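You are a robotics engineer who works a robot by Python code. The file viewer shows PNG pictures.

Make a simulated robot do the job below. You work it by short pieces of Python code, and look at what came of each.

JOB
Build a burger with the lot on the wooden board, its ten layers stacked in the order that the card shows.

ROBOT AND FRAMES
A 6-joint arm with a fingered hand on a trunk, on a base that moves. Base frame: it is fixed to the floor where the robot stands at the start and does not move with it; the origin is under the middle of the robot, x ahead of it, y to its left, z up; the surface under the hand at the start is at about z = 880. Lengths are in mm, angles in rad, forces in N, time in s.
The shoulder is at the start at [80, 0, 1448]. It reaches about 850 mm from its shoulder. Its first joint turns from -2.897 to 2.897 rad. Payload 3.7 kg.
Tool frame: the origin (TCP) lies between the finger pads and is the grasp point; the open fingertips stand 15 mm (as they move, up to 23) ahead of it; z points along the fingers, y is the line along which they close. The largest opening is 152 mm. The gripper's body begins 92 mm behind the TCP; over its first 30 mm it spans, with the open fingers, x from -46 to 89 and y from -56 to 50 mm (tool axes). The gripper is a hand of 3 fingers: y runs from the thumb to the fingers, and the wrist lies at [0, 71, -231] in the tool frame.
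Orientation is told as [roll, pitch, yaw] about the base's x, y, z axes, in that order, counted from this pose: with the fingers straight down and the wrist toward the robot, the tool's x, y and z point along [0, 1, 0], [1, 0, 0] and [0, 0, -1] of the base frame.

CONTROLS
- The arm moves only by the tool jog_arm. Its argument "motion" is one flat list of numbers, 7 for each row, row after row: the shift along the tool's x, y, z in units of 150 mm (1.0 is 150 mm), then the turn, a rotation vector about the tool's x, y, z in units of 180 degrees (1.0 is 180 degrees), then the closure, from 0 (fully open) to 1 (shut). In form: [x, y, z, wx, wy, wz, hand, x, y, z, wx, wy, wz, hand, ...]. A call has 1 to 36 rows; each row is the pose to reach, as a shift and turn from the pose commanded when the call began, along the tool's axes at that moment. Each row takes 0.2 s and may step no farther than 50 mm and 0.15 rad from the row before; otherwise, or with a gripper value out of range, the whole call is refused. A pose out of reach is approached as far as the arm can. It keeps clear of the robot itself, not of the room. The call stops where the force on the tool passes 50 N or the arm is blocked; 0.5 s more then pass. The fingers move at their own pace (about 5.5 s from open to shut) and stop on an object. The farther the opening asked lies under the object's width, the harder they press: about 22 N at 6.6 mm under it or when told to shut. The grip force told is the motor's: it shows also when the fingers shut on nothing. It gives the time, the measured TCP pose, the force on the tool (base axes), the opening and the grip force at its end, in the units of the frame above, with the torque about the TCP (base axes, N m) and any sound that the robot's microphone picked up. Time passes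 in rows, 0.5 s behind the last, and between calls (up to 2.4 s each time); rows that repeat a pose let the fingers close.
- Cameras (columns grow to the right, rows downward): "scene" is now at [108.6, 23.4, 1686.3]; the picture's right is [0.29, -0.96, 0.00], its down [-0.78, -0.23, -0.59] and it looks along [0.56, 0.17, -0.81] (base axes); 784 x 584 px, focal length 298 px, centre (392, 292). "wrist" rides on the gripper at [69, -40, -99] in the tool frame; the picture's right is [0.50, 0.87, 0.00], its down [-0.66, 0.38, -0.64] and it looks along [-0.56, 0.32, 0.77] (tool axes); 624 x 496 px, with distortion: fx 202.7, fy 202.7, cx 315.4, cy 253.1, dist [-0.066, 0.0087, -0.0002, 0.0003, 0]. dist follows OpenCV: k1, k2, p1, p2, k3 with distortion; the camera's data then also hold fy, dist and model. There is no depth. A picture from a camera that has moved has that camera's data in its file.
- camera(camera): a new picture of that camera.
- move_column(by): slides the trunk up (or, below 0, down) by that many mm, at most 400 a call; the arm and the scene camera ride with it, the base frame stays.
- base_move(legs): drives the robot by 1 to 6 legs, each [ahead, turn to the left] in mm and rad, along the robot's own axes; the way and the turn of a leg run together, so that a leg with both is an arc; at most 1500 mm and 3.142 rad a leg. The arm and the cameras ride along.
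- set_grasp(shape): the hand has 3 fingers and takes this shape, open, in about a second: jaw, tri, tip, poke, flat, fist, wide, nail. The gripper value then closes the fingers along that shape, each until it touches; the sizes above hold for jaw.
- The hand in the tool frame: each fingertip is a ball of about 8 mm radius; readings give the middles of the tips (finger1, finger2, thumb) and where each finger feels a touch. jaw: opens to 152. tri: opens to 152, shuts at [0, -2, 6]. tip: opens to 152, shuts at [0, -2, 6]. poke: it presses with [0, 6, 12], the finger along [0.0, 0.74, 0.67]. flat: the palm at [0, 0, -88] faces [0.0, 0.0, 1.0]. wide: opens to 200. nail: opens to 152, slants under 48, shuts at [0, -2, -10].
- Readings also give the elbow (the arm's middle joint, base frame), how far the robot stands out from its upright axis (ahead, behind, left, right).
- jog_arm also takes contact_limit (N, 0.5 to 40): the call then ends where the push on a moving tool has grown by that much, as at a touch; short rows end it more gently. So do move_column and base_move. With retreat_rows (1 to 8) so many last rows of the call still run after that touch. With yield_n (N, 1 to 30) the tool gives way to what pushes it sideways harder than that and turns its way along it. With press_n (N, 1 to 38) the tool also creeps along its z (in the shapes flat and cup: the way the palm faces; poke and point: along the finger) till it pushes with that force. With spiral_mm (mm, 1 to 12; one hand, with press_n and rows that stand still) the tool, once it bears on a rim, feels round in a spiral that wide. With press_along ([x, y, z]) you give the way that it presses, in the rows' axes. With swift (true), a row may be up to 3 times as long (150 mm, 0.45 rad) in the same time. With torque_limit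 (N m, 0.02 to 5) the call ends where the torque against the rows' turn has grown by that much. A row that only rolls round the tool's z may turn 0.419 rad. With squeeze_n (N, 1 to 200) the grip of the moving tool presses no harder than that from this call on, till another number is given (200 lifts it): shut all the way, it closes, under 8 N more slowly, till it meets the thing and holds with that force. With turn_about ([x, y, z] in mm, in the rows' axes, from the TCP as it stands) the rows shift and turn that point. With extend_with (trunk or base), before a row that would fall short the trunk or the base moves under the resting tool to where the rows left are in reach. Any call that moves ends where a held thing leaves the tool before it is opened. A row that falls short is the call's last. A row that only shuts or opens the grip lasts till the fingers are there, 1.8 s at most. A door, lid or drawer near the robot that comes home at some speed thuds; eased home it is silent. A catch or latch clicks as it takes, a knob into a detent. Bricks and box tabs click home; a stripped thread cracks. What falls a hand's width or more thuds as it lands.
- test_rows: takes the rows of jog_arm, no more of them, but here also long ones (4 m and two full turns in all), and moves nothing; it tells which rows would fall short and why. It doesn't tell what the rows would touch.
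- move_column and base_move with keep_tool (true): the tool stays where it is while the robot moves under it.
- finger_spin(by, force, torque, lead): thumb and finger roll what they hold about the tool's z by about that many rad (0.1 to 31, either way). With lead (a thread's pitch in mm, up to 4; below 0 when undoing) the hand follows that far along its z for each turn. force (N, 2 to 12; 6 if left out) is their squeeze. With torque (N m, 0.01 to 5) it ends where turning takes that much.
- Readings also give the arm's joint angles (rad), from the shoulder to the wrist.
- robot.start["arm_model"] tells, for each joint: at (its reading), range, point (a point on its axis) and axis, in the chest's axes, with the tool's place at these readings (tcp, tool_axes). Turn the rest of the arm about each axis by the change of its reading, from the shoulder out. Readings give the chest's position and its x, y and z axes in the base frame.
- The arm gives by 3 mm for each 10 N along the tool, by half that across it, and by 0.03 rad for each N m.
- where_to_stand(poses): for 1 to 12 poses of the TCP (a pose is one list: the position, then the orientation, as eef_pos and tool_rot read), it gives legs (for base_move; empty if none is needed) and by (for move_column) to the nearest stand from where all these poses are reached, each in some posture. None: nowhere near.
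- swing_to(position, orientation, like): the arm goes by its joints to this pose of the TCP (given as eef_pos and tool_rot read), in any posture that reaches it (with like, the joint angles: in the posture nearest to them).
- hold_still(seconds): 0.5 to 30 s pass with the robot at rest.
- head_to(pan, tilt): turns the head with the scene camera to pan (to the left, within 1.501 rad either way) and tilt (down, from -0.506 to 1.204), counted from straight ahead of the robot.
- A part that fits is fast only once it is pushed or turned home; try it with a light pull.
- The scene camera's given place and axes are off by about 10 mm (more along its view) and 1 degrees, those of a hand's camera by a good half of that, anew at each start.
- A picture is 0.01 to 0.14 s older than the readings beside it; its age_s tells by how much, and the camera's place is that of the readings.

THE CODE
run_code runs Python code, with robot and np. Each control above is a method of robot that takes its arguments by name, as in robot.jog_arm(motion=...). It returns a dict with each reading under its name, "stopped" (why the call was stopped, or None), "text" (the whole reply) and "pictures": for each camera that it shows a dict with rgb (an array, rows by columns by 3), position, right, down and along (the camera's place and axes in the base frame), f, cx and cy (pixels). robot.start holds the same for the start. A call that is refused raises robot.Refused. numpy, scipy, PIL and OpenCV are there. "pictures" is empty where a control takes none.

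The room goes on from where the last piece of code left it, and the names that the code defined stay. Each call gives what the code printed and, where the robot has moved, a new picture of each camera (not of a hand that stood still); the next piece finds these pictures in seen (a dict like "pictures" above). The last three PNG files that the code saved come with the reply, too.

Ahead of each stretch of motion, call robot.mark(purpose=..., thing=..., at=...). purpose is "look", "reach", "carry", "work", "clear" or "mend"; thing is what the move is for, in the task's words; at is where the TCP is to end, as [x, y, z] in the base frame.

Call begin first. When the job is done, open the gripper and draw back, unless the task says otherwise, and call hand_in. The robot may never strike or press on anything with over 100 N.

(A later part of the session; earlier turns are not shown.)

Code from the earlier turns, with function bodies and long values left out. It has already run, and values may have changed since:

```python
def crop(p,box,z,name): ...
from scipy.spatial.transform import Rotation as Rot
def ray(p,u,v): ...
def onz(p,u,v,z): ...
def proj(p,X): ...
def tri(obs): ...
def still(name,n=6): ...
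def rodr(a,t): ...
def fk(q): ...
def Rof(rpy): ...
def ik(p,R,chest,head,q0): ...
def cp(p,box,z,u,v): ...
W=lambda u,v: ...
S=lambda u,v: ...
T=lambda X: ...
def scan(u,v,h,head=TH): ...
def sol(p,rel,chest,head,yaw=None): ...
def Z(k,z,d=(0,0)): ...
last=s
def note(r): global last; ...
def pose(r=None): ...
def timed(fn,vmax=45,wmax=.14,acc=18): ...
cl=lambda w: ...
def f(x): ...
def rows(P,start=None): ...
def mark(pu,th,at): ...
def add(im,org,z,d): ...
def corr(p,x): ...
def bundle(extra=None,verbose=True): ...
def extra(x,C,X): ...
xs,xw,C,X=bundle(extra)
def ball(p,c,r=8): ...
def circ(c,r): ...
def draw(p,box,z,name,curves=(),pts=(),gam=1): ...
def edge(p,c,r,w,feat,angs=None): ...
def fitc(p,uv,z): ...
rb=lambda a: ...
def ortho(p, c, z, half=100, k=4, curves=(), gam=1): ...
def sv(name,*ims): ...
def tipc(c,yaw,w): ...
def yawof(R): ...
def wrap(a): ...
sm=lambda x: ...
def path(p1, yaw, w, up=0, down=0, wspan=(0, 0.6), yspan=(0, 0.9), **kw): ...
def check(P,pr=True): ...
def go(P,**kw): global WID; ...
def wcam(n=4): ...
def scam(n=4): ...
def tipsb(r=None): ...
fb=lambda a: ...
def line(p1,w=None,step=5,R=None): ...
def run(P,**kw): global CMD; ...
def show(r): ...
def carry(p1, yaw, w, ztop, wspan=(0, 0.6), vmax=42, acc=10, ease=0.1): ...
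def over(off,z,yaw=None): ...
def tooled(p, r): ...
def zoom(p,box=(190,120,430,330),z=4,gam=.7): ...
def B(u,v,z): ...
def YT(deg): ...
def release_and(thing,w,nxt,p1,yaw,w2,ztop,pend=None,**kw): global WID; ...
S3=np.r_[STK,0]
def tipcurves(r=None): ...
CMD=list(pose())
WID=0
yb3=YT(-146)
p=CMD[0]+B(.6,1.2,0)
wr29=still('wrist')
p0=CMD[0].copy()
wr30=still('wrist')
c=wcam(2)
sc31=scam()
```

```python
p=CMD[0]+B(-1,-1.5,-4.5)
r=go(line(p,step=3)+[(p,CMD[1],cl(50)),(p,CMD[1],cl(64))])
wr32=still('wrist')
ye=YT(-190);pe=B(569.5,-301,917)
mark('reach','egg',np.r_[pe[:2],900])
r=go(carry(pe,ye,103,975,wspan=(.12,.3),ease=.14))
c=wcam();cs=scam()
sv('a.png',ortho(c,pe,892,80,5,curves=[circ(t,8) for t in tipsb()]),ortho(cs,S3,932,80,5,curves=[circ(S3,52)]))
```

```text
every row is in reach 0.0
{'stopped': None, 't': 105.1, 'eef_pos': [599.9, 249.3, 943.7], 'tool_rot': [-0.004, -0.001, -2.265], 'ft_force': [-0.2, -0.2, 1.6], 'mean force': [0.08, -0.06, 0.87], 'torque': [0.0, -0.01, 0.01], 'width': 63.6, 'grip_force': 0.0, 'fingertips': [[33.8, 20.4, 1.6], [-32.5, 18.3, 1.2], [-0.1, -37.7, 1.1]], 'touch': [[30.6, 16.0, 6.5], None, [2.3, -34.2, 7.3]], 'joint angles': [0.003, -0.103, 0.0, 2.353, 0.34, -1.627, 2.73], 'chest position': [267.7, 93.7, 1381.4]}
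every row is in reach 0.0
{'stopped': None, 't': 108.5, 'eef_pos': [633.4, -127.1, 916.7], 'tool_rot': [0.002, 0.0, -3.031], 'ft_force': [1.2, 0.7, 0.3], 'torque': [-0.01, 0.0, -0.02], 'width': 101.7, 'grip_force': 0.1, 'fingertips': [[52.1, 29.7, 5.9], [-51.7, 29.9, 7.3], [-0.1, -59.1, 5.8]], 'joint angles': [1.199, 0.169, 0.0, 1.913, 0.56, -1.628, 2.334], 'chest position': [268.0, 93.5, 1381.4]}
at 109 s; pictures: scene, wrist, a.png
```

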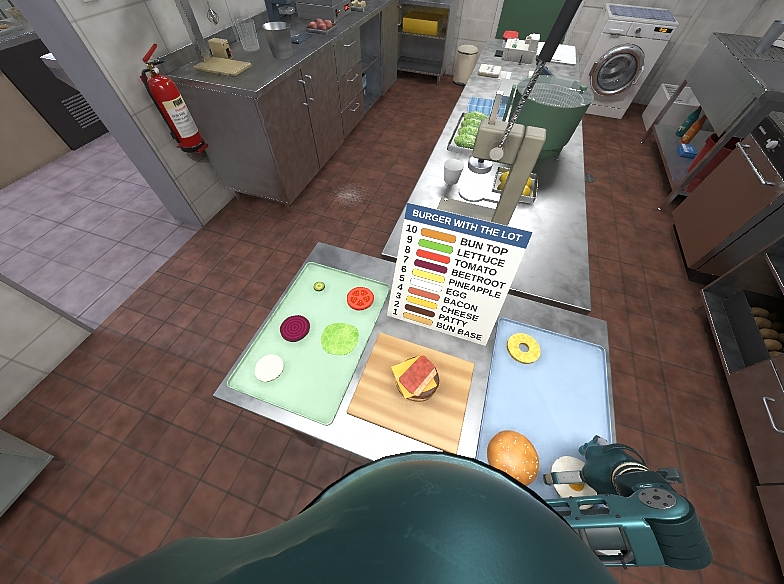

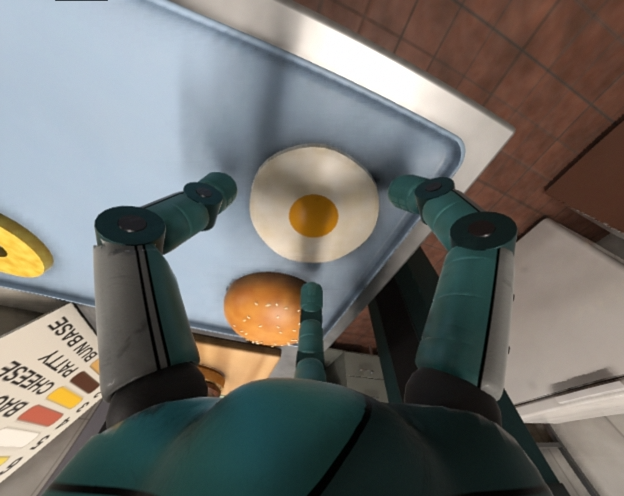

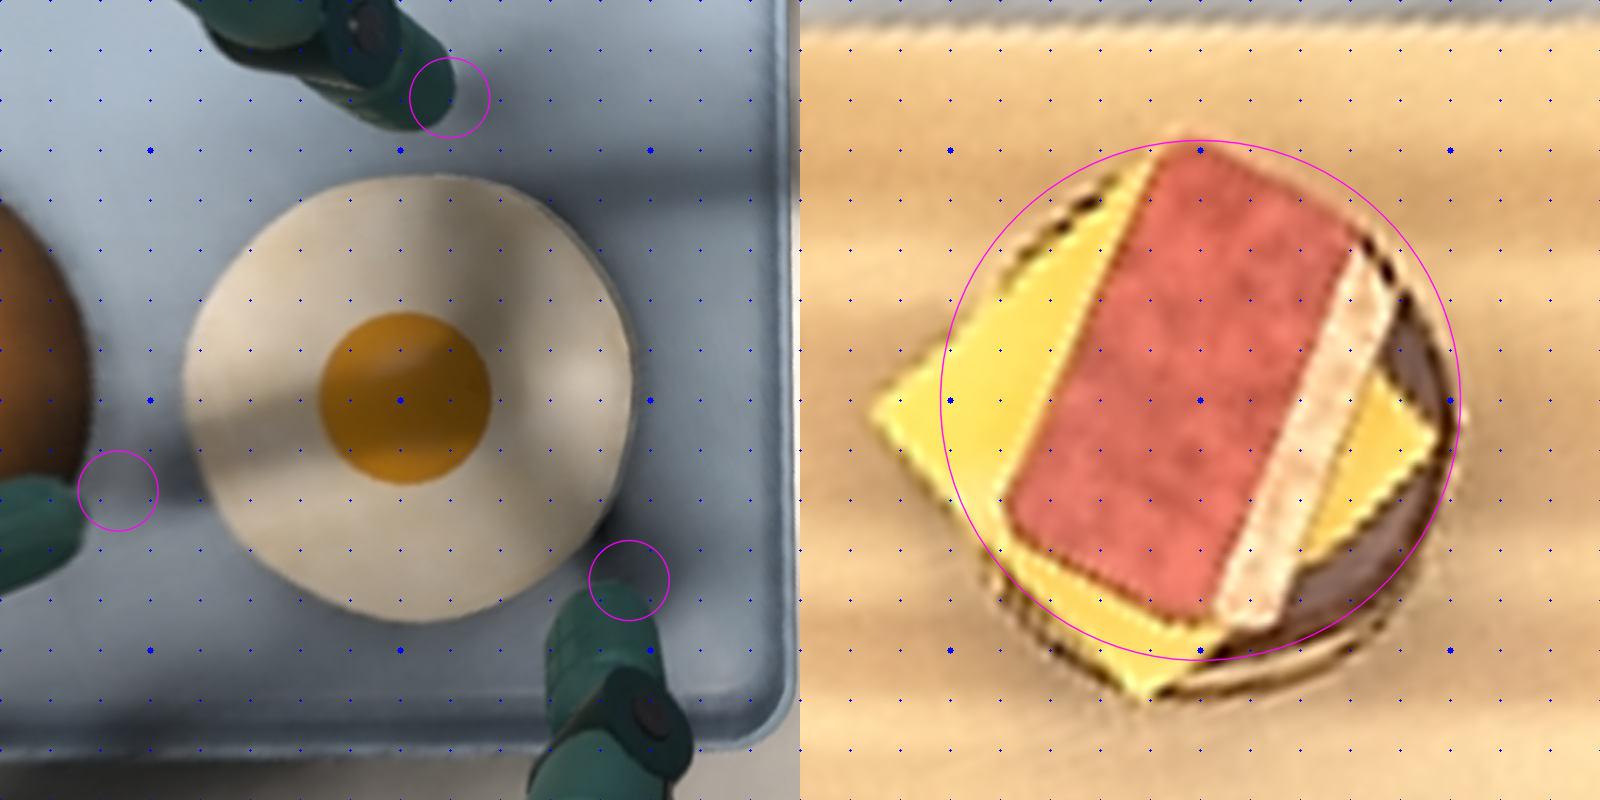

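```python
def land(p,z0=905,zend=895):
    p=np.array(p,float);p[2]=z0
    P=line(p,step=5)+[(np.r_[p[:2],z],CMD[1],cl(WID)) for z in np.arange(z0-3,zend-.1,-3)]
    return go(P,contact_limit=2.5)
r=land(pe+B(0,-1.7,0))
r=go([(CMD[0]-[0,0,.4],CMD[1],cl(76))]*2,squeeze_n=4)
wr33=still('wrist');sv('a.png',ortho(tooled(wr33,last),[0,0,0],-8,70,7,gam=.8,curves=tipcurves()))
```

```text
every row is in reach 0.0
{'stopped': "stopped in row 6: the force on the tool changed by as much as was asked; the commanded pose now lies on the row's line, as far along as the tool got", 't': 110.4, 'eef_pos': [632.7, -129.0, 900.0], 'tool_rot': [0.001, 0.0, -3.029], 'ft_force': [0.8, -0.3, 0.3], 'torque': [0.02, 0.05, -0.01], 'width': 101.8, 'grip_force': 0.0, 'fingertips': [[52.1, 29.7, 5.9], [-52.0, 30.9, 5.8], [-0.1, -59.1, 5.8]], 'touch': [None, [-53.9, 31.1, 16.2], None], 'joint angles': [1.201, 0.155, 0.0, 1.864, 0.56, -1.578, 2.299], 'chest position': [267.9, 93.6, 1381.3]}
every row is in reach 0.0
{'stopped': None, 't': 111.5, 'eef_pos': [632.7, -128.9, 899.9], 'tool_rot': [0.002, 0.0, -3.029], 'ft_force': [0.3, 0.2, -0.6], 'torque': [-0.02, 0.01, -0.01], 'width': 84.4, 'grip_force': 3.9, 'fingertips': [[44.7, 25.9, 5.8], [-44.1, 25.9, 6.0], [-0.1, -49.2, 6.1]], 'touch': [[38.8, 23.1, 8.4], [-39.1, 23.1, 8.1], [1.1, -44.1, 7.5]], 'joint angles': [1.201, 0.154, 0.0, 1.864, 0.56, -1.576, 2.297], 'chest position': [267.9, 93.7, 1381.3]}
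at 112 s; pictures: scene, wrist, a.png
```

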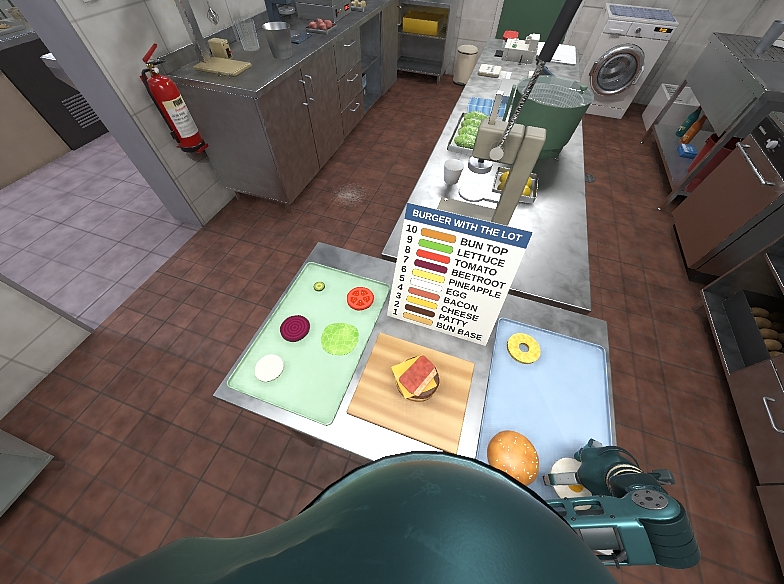

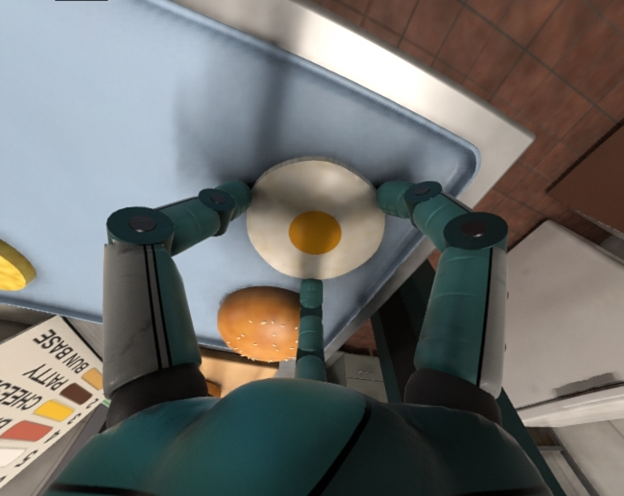

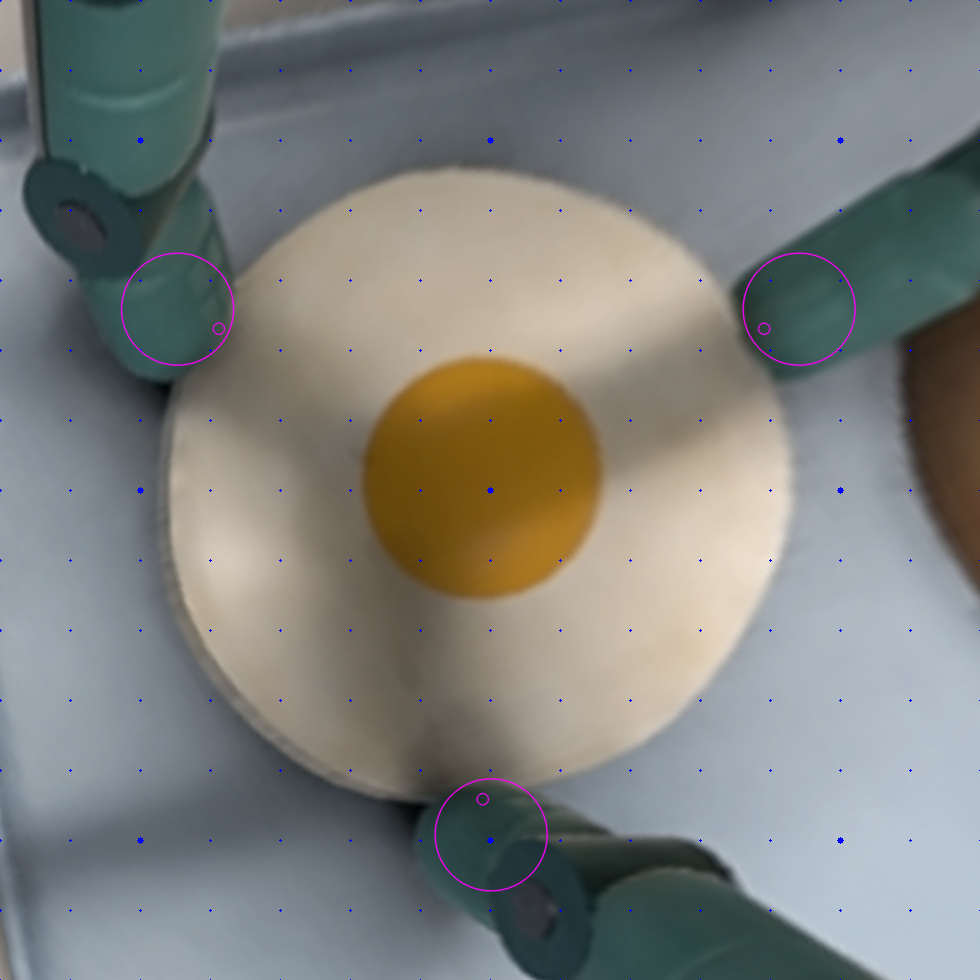

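```python
YS=YT(-150)
mark('carry','egg',over((1,1),952))
r=go(carry(over((1,1),959),YS,76,974,ease=.16,vmax=40,acc=9))
if not r['stopped']:
    r=go(line(CMD[0]-[0,0,12],step=3),contact_limit=1.5)
c=wcam(2);sc34=scam()
sv('a.png',ortho(c,S3,pose()[0][2]-8,80,5,gam=.7,curves=[circ(t,8) for t in tipsb()]),ortho(sc34,B(841,-174,0),894,80,5))
```

```text
every row is in reach 0.0
{'stopped': None, 't': 115.2, 'eef_pos': [611.5, 248.2, 959.1], 'tool_rot': [0.001, -0.006, -2.335], 'ft_force': [-0.2, 0.1, -0.5], 'torque': [0.01, 0.01, -0.03], 'width': 81.6, 'grip_force': 3.9, 'fingertips': [[42.2, 24.8, 6.2], [-44.1, 24.4, 6.5], [-0.1, -48.8, 6.3]], 'touch': [[37.4, 22.5, 6.6], [-36.2, 22.0, 7.6], [1.8, -42.6, 6.7]], 'joint angles': [0.0, -0.052, 0.0, 2.37, 0.293, -1.674, 2.801], 'chest position': [268.0, 93.7, 1381.3]}
every row is in reach 0.0
{'stopped': "stopped in row 4: the force on the tool changed by as much as was asked; the commanded pose now lies on the row's line, as far along as the tool got", 't': 116.5, 'eef_pos': [612.0, 247.9, 951.1], 'tool_rot': [0.001, -0.005, -2.335], 'ft_force': [0.3, -0.7, 0.8], 'torque': [0.05, 0.01, 0.01], 'width': 81.7, 'grip_force': 4.1, 'fingertips': [[42.2, 24.8, 6.2], [-44.1, 24.4, 6.5], [-0.1, -48.8, 6.3]], 'touch': [[37.5, 22.0, 6.8], [-35.8, 21.9, 6.4], [0.7, -43.5, 7.0]], 'joint angles': [0.0, -0.063, 0.0, 2.351, 0.295, -1.644, 2.793], 'chest position': [268.1, 93.8, 1381.3]}
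at 117 s; pictures: scene, wrist, a.png
```

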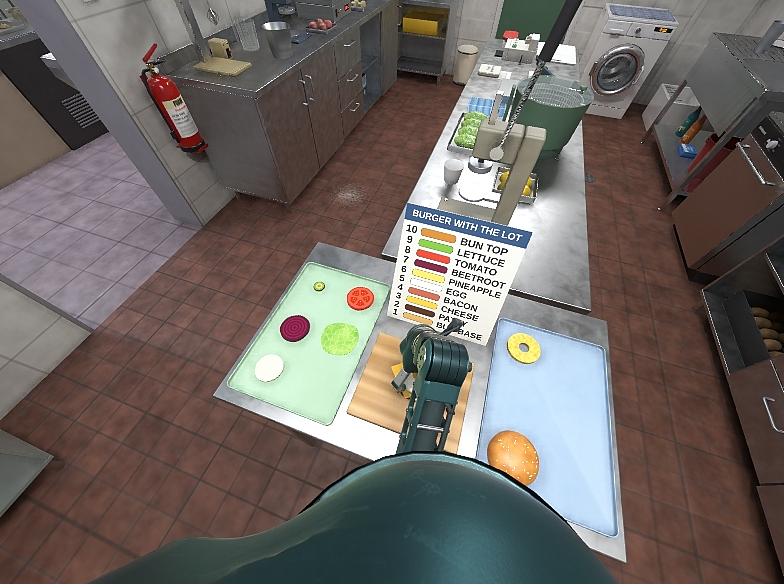

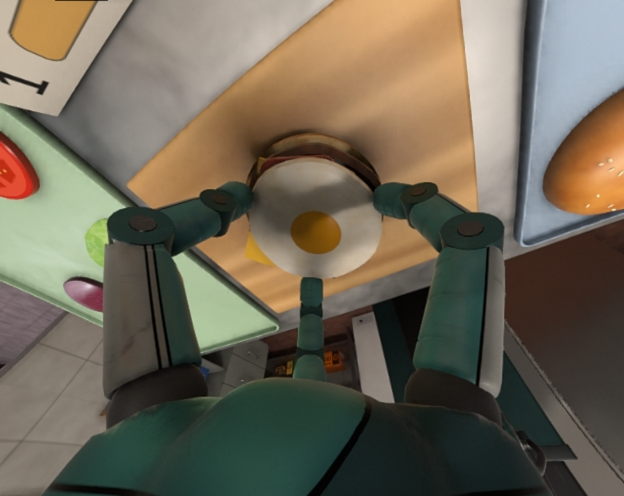

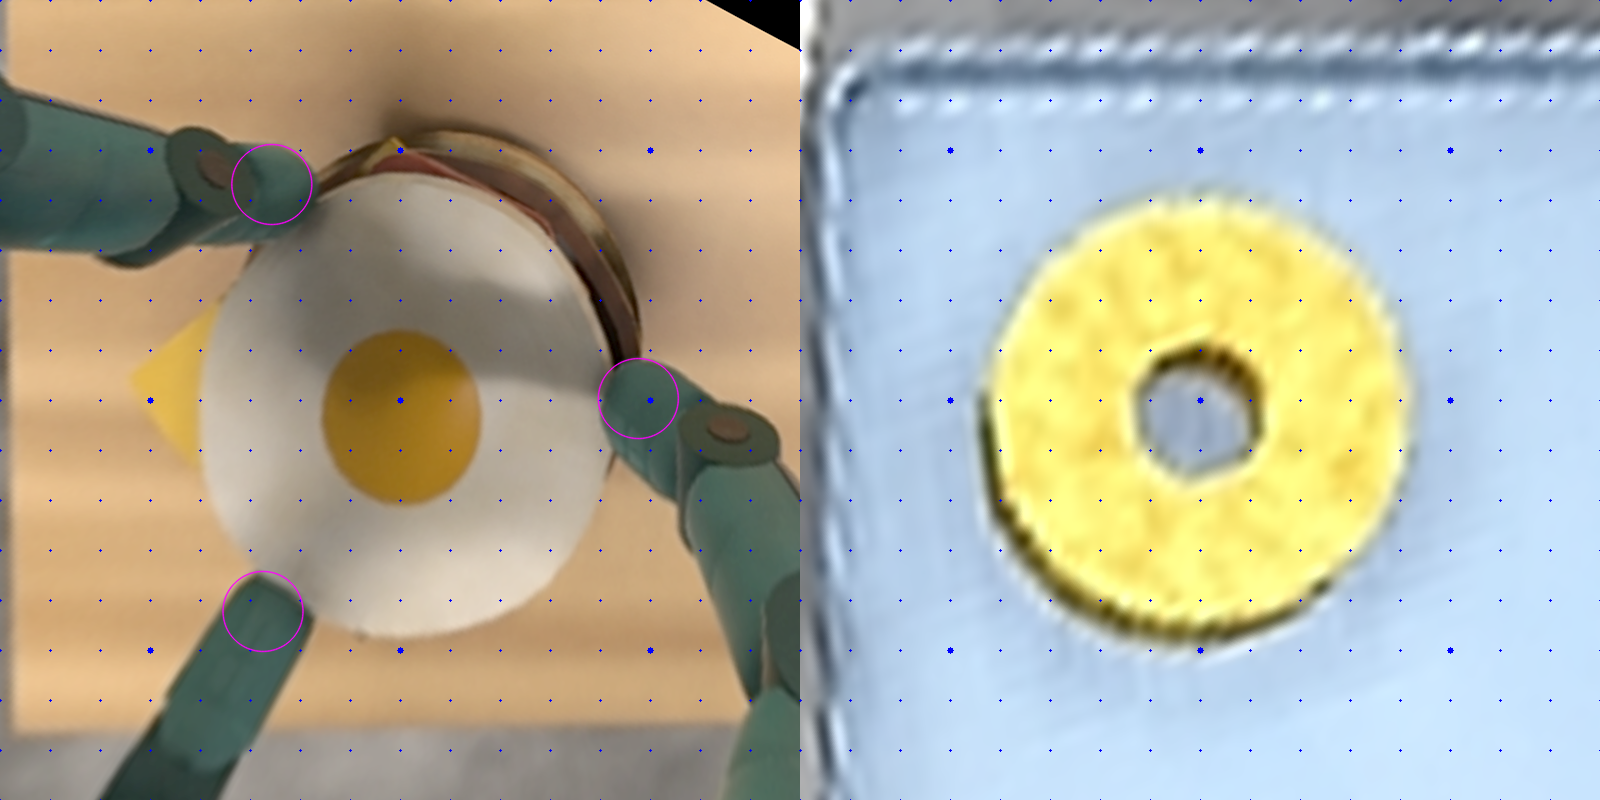

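```python
def carry(p1,yaw,w,ztop,wspan=(0,.6),vmax=42,acc=10,ease=.10,via=None,ease2=None):
    p0,R0=CMD;p1=np.array(p1,float);R1=Rof([0,0,yaw]) if np.isscalar(yaw) else yaw;rv=Rot.from_matrix(R0.T@R1).as_rotvec();w0=WID
    e2=ease if ease2 is None else ease2
    ch=np.array(last['chest position']);hd=last['robot x, y, heading'][2];sh=ch[:2]+80*np.array([np.cos(hd),np.sin(hd)])
    a,b=p0[:2]-sh,p1[:2]-sh;ra,rb_=np.linalg.norm(a),np.linalg.norm(b);ta,tb=np.arctan2(a[1],a[0]),np.arctan2(b[1],b[0])
    def f(x):
        k=sm((x-ease)/(1-ease-e2))
        if via is None:
            xy=p0[:2]+(p1-p0)[:2]*k;d=xy-sh;rr=np.linalg.norm(d);t=np.arctan2(d[1],d[0])
            pol=ra+(rb_-ra)*k; lam=min(1,(min(ra,rb_)/max(ra,rb_))**3*1.3);xy=sh+d/rr*(rr+(pol-rr)*lam)
            ky=(t-ta)/(tb-ta) if abs(tb-ta)>.2 else k
        else: xy=(1-k)**2*p0[:2]+2*k*(1-k)*via[:2]+k*k*p1[:2];ky=k
        z=p0[2]+(ztop-p0[2])*np.sin(min(x/.36,1)*np.pi/2)+(p1[2]-ztop)*(1-np.sin(min((1-x)/.36,1)*np.pi/2))
        return np.r_[xy,z],R0@Rot.from_rotvec(rv*ky).as_matrix(),cl(w0+(w-w0)*np.clip((x-wspan[0])/(wspan[1]-wspan[0]),0,1))
    return timed(f,vmax=vmax,acc=acc)
from scipy.spatial import cKDTree
aa,bb=np.meshgrid(np.linspace(0,1,70),np.linspace(0,1,80));aa=aa.reshape(-1,1);bb=bb.reshape(-1,1)
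CARD=cKDTree((X['cBL']*(1-aa)+X['cBR']*aa)*(1-bb)+(X['cTL']*(1-aa)+X['cTR']*aa)*bb)
def cardgap(P):
    out=[]
    for p,R,c in P:
        r_=max(152*(1-c),90)/2+8;H=[]
        for a in np.radians([30,150,270]):
            for rr,z,s_ in((r_,6,10),(r_+14,-18,13),(r_+20,-55,16),(45,-100,20)):H.append((rr*np.cos(a),rr*np.sin(a),z,s_))
        H+=[(80,-46,-112,32),(0,0,-130,60),(0,71,-231,65)];H=np.array(H)
        out.append((CARD.query(p+H[:,:3]@R.T)[0]-H[:,3]).min())
    return np.round(out)
mark('clear','egg',CMD[0])
r=go([(CMD[0],CMD[1],cl(100))])
ypn=YT(-182);ppn=B(839.5,-173.5,916)
P=carry(ppn,ypn,97,982,wspan=(.4,.5),ease=.14,via=B(690,-190,0));g=cardgap(P);print(g)
assert g.min()>15
mark('reach','pineapple',np.r_[ppn[:2],900])
r=go(P)
c=wcam();cs=scam()
sv('a.png',ortho(c,ppn,895,80,5,curves=[circ(t,8) for t in tipsb()]),ortho(cs,S3,941,80,5,curves=[circ(S3,52)]))
```

```text
every row is in reach 0.0
{'stopped': None, 't': 117.8, 'eef_pos': [611.9, 247.9, 951.0], 'tool_rot': [0.003, -0.005, -2.335], 'ft_force': [0.9, -0.2, 0.4], 'mean force': [0.08, 0.25, 0.34], 'torque': [0.01, 0.03, -0.01], 'width': 98.0, 'grip_force': 0.1, 'fingertips': [[49.6, 29.3, 5.4], [-49.5, 29.2, 5.7], [-0.2, -57.6, 5.9]], 'joint angles': [0.0, -0.065, 0.0, 2.349, 0.293, -1.644, 2.793], 'chest position': [267.9, 93.8, 1381.3]}
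[107. 112. 110. 105.  95.  82.  66.  60.  67.  72.  45.  35.  31.  30.]
every row is in reach 0.0
{'stopped': None, 't': 121.1, 'eef_pos': [853.8, 71.2, 916.4], 'tool_rot': [0.001, 0.0, -2.893], 'ft_force': [0.3, -0.2, -0.9], 'torque': [0.01, 0.0, 0.0], 'width': 98.0, 'grip_force': 0.0, 'fingertips': [[49.6, 29.3, 5.4], [-49.5, 29.2, 5.7], [0.5, -56.6, 5.9]], 'joint angles': [0.489, 0.482, 0.0, 1.422, 0.267, -1.255, 2.744], 'chest position': [268.2, 93.7, 1381.3]}
at 121 s; pictures: scene, wrist, a.png
```

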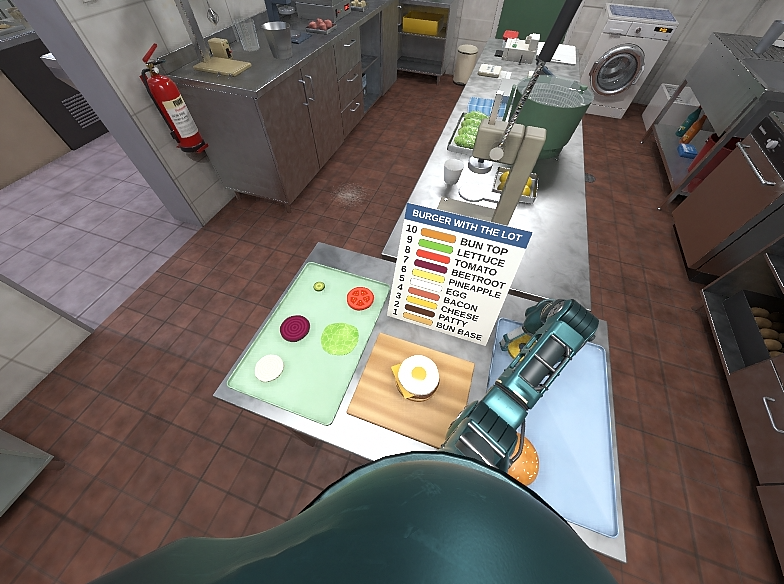

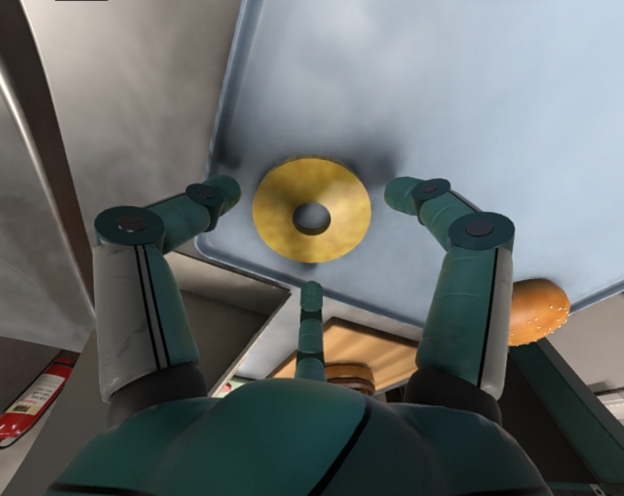

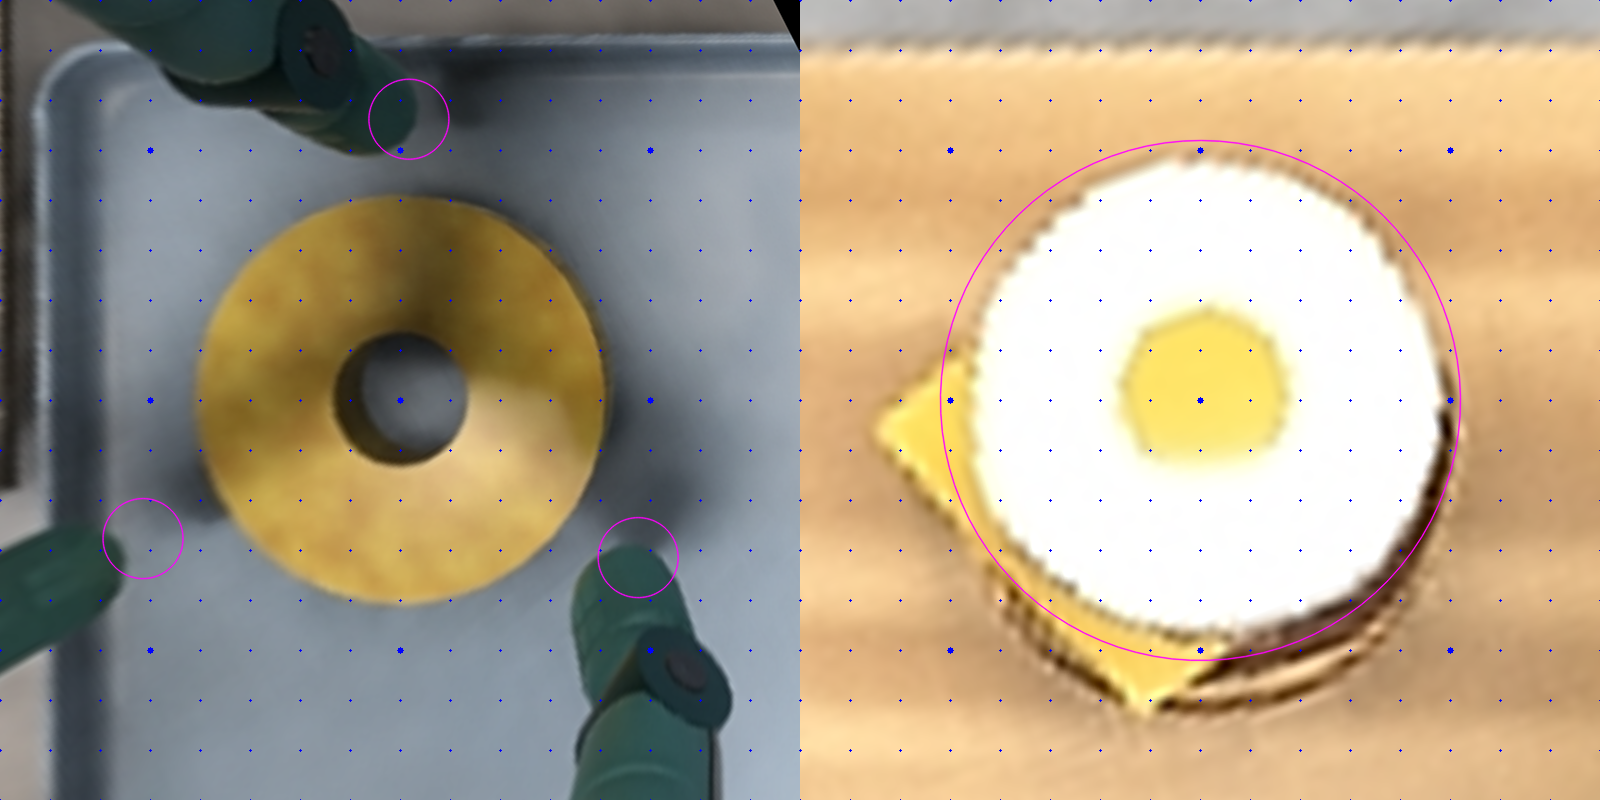

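```python
P=path(np.r_[ppn[:2]+B(0,-.5,0)[:2],900.2],ypn,97,down=8,acc=6)
r=go(P+[P[-1],(P[-1][0],P[-1][1],cl(68)),(P[-1][0],P[-1][1],cl(68))],squeeze_n=4)
wr35=still('wrist',2);sv('a.png',ortho(tooled(wr35,last),[0,0,0],-5,70,7,gam=.8,curves=tipcurves()))
```

```text
every row is in reach 0.0
{'stopped': None, 't': 123.1, 'eef_pos': [854.0, 69.1, 902.7], 'tool_rot': [0.001, 0.002, -2.893], 'ft_force': [-0.5, 0.1, 0.4], 'mean force': [0.0, 0.12, 0.2], 'torque': [0.03, -0.03, 0.0], 'width': 74.3, 'grip_force': 4.4, 'fingertips': [[40.6, 22.4, 6.4], [-38.9, 23.0, 6.5], [0.1, -46.3, 5.3]], 'touch': [[35.7, 19.3, 6.8], [-34.4, 18.3, 6.8], [-0.6, -39.9, 6.9]], 'joint angles': [0.492, 0.473, 0.0, 1.379, 0.274, -1.204, 2.726], 'chest position': [267.8, 93.7, 1381.4]}
at 123 s; pictures: scene, wrist, a.png
```

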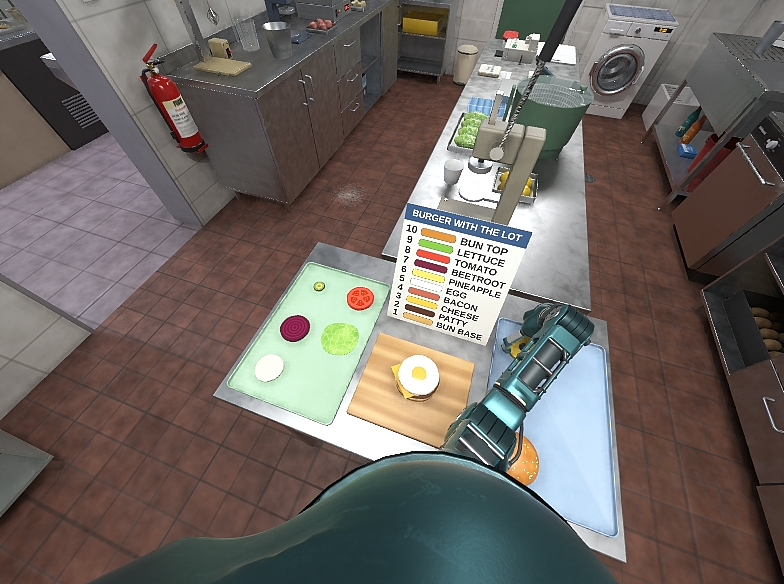

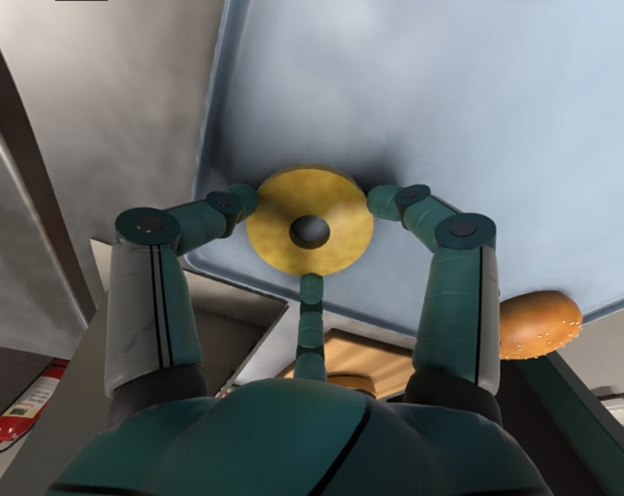

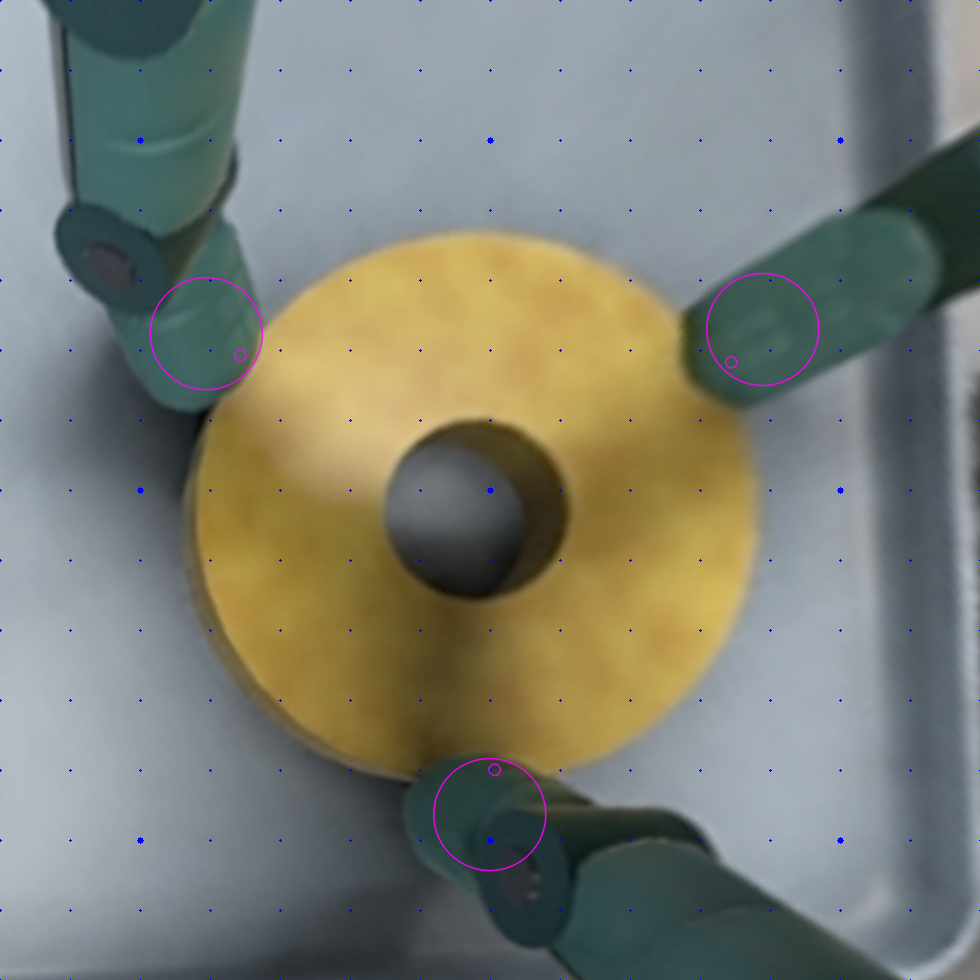

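```python
P=carry(over((.5,-1),970),YS,68,984,ease=.12,via=B(690,-190,0));g=cardgap(P);print(g);assert g.min()>15
mark('carry','pineapple',over((.5,-1),961))
r=go(P)
if not r['stopped']:
    r=go(line(CMD[0]-[0,0,15],step=3),contact_limit=1.5)
c=wcam(2);sc36=scam()
sv('a.png',ortho(c,S3,pose()[0][2]-7,80,5,gam=.7,curves=[circ(t,8) for t in tipsb()]),ortho(sc36,B(682,417,0),893,80,5))
```

```text
[ 30.  34.  42.  69.  70.  64.  69.  86. 100. 110. 116. 119. 119. 117.]
every row is in reach 0.0
{'stopped': None, 't': 126.2, 'eef_pos': [610.5, 245.2, 970.7], 'tool_rot': [0.001, 0.002, -2.337], 'ft_force': [-0.4, 0.0, 0.1], 'torque': [-0.03, 0.02, -0.02], 'width': 73.8, 'grip_force': 3.5, 'fingertips': [[40.6, 22.4, 6.4], [-38.9, 23.0, 6.5], [-0.2, -44.5, 6.5]], 'touch': [[35.9, 18.3, 7.1], [-34.7, 19.0, 6.6], [-1.3, -39.9, 7.5]], 'joint angles': [0.014, -0.03, 0.0, 2.402, 0.307, -1.726, 2.81], 'chest position': [268.0, 93.6, 1381.3]}
every row is in reach 0.0
{'stopped': "stopped in row 4: the force on the tool changed by as much as was asked; the commanded pose now lies on the row's line, as far along as the tool got", 't': 127.5, 'eef_pos': [611.1, 245.7, 964.6], 'tool_rot': [-0.001, 0.004, -2.337], 'ft_force': [-0.6, -0.3, -0.3], 'torque': [0.0, -0.02, 0.01], 'width': 73.8, 'grip_force': 4.0, 'fingertips': [[40.6, 22.4, 6.4], [-38.9, 23.0, 6.5], [-0.2, -44.5, 6.5]], 'touch': [[36.9, 18.5, 6.5], [-33.9, 18.8, 7.5], [-0.9, -39.6, 7.8]], 'joint angles': [0.016, -0.047, 0.0, 2.388, 0.309, -1.696, 2.801], 'chest position': [268.1, 93.9, 1381.3]}
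at 127 s; pictures: scene, wrist, a.png
```

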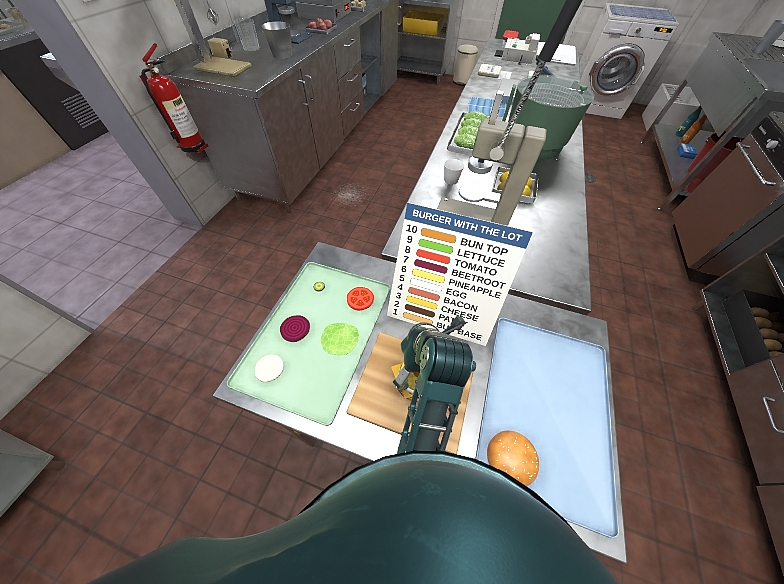

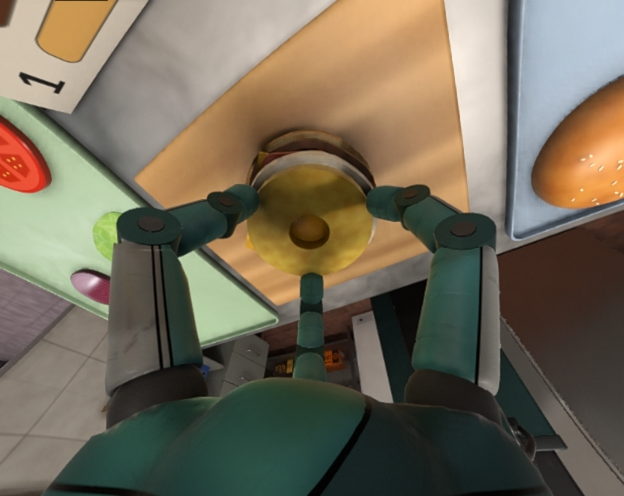

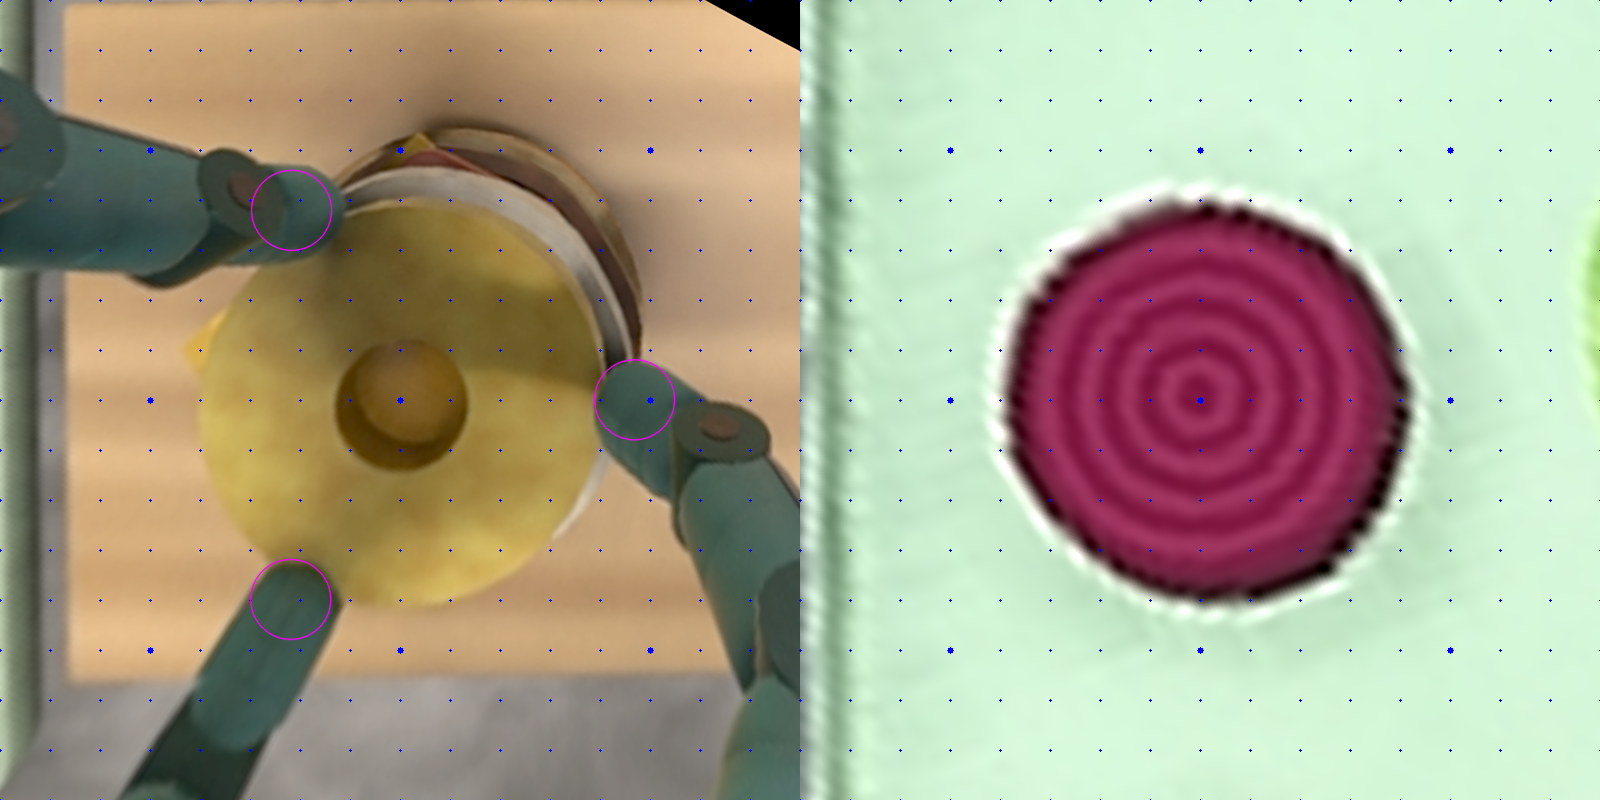

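```python
mark('clear','pineapple',CMD[0])
r=note(robot.set_grasp(shape='jaw'));WID=152
wr37=wcam(2)
ybt=YT(-108);pbt=B(682.5,417,915)
P=carry(pbt,ybt,92,992,wspan=(.05,.15),ease=.14);g=cardgap(P);print(g);assert g.min()>15
mark('reach','beetroot',np.r_[pbt[:2],900])
r=go(P)
c=wcam();cs=scam()
sv('a.png',ortho(c,pbt,893,80,5,curves=[circ(t,8) for t in tipsb()]),ortho(cs,S3,954,80,5,curves=[circ(S3,52)]))
sv('b.png',zoom(wr37))
```

```text
{'stopped': None, 't': 128.4, 'eef_pos': [611.1, 245.7, 964.5], 'tool_rot': [-0.001, 0.004, -2.337], 'ft_force': [-0.6, 0.8, -0.1], 'torque': [0.01, -0.01, 0.04], 'width': 143.7, 'grip_force': 0.0, 'fingertips': [[71.6, 41.5, 7.2], [-72.5, 42.5, 6.7], [-0.2, -81.8, 6.3]], 'joint angles': [0.014, -0.047, 0.0, 2.386, 0.309, -1.695, 2.8], 'chest position': [267.9, 93.8, 1381.3]}
[ 96. 121. 116. 108. 101.  96. 100. 118. 136. 154. 177. 187. 182. 179. 177.]
every row is in reach 0.0
{'stopped': None, 't': 132.0, 'eef_pos': [536.5, 593.7, 913.0], 'tool_rot': [-0.003, 0.004, -1.599], 'ft_force': [0.4, -0.2, 0.2], 'torque': [0.0, 0.01, 0.02], 'width': 91.4, 'grip_force': 0.0, 'fingertips': [[45.4, 26.8, 5.7], [-46.8, 26.9, 6.5], [-0.2, -53.3, 5.9]], 'joint angles': [-0.785, 0.475, 0.0, 1.424, 0.283, -1.255, 2.723], 'chest position': [267.8, 93.9, 1381.4]}
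at 132 s; pictures: scene, wrist, a.png, b.png
```

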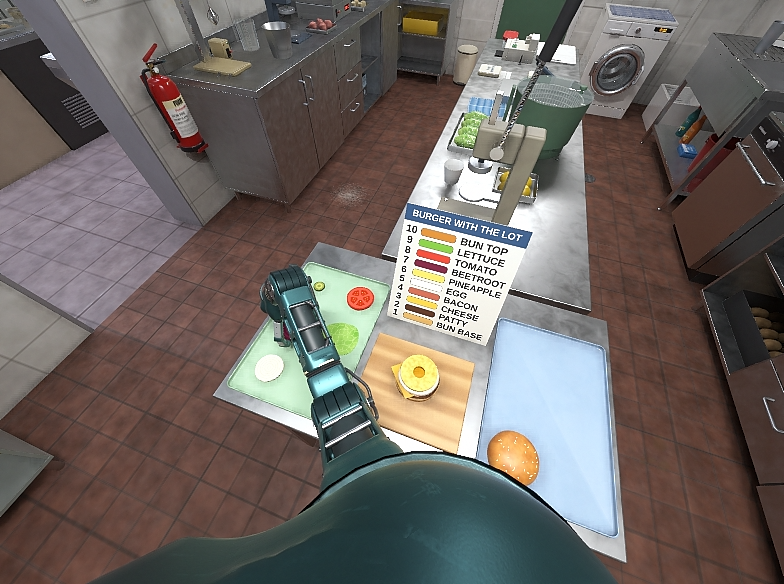

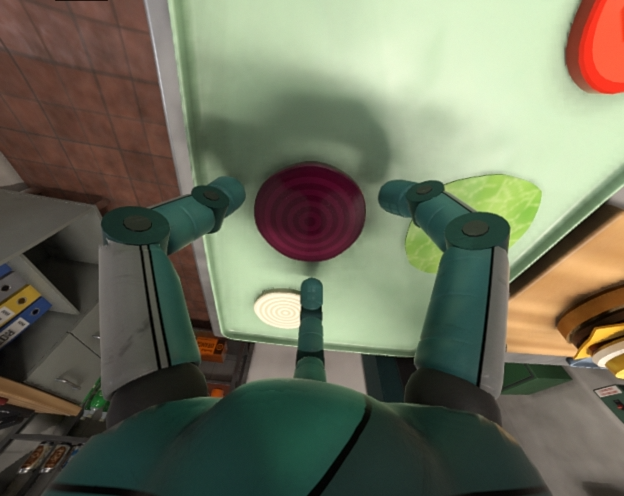

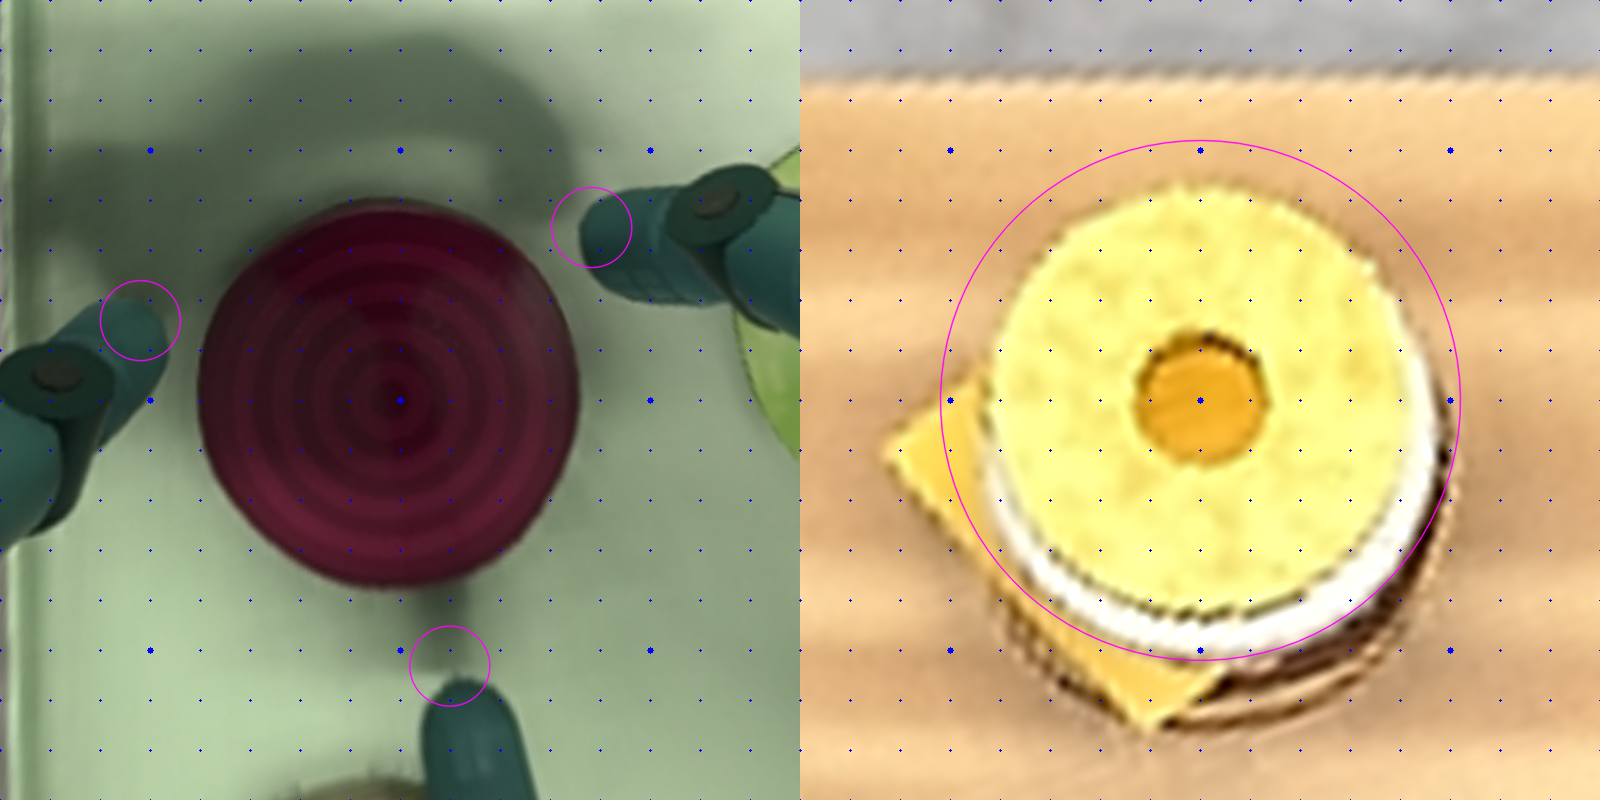

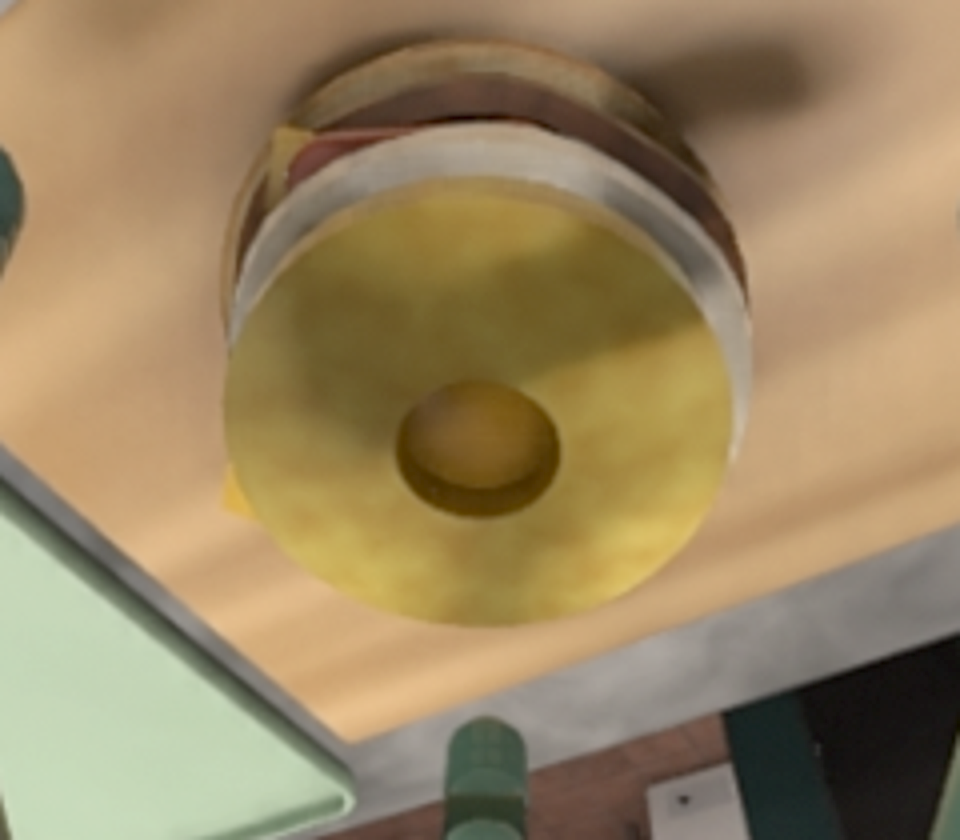

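```python
r=land(pbt+B(1,1,0))
r=go([(CMD[0],CMD[1],cl(58))]*2,squeeze_n=4)
w_=still('wrist',2);sv('a.png',ortho(tooled(w_,last),[0,0,0],-7,70,7,gam=.8,curves=tipcurves()))
```

```text
every row is in reach 0.0
{'stopped': "stopped in row 6: the force on the tool changed by as much as was asked; the commanded pose now lies on the row's line, as far along as the tool got", 't': 133.9, 'eef_pos': [537.5, 594.8, 899.3], 'tool_rot': [-0.003, 0.004, -1.599], 'ft_force': [-1.0, 1.1, 0.5], 'torque': [0.01, -0.01, -0.03], 'width': 91.9, 'grip_force': 0.0, 'fingertips': [[47.5, 27.0, 6.5], [-46.8, 26.9, 6.5], [-0.2, -53.3, 5.9]], 'joint angles': [-0.787, 0.471, 0.0, 1.377, 0.286, -1.206, 2.709], 'chest position': [267.9, 93.9, 1381.3]}
every row is in reach 0.0
{'stopped': None, 't': 134.8, 'eef_pos': [537.4, 594.6, 899.4], 'tool_rot': [-0.003, 0.004, -1.599], 'ft_force': [0.8, -0.6, 1.6], 'mean force': [-0.08, -0.12, 1.05], 'torque': [0.0, 0.0, 0.01], 'width': 74.0, 'grip_force': 4.0, 'fingertips': [[39.0, 23.3, 6.3], [-40.6, 23.3, 6.3], [0.6, -45.6, 5.9]], 'touch': [[34.3, 19.2, 9.1], [-34.9, 19.8, 9.4], [0.2, -38.4, 8.8]], 'joint angles': [-0.785, 0.469, 0.0, 1.377, 0.288, -1.206, 2.707], 'chest position': [267.9, 93.8, 1381.3]}
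at 135 s; pictures: scene, wrist, a.png
```

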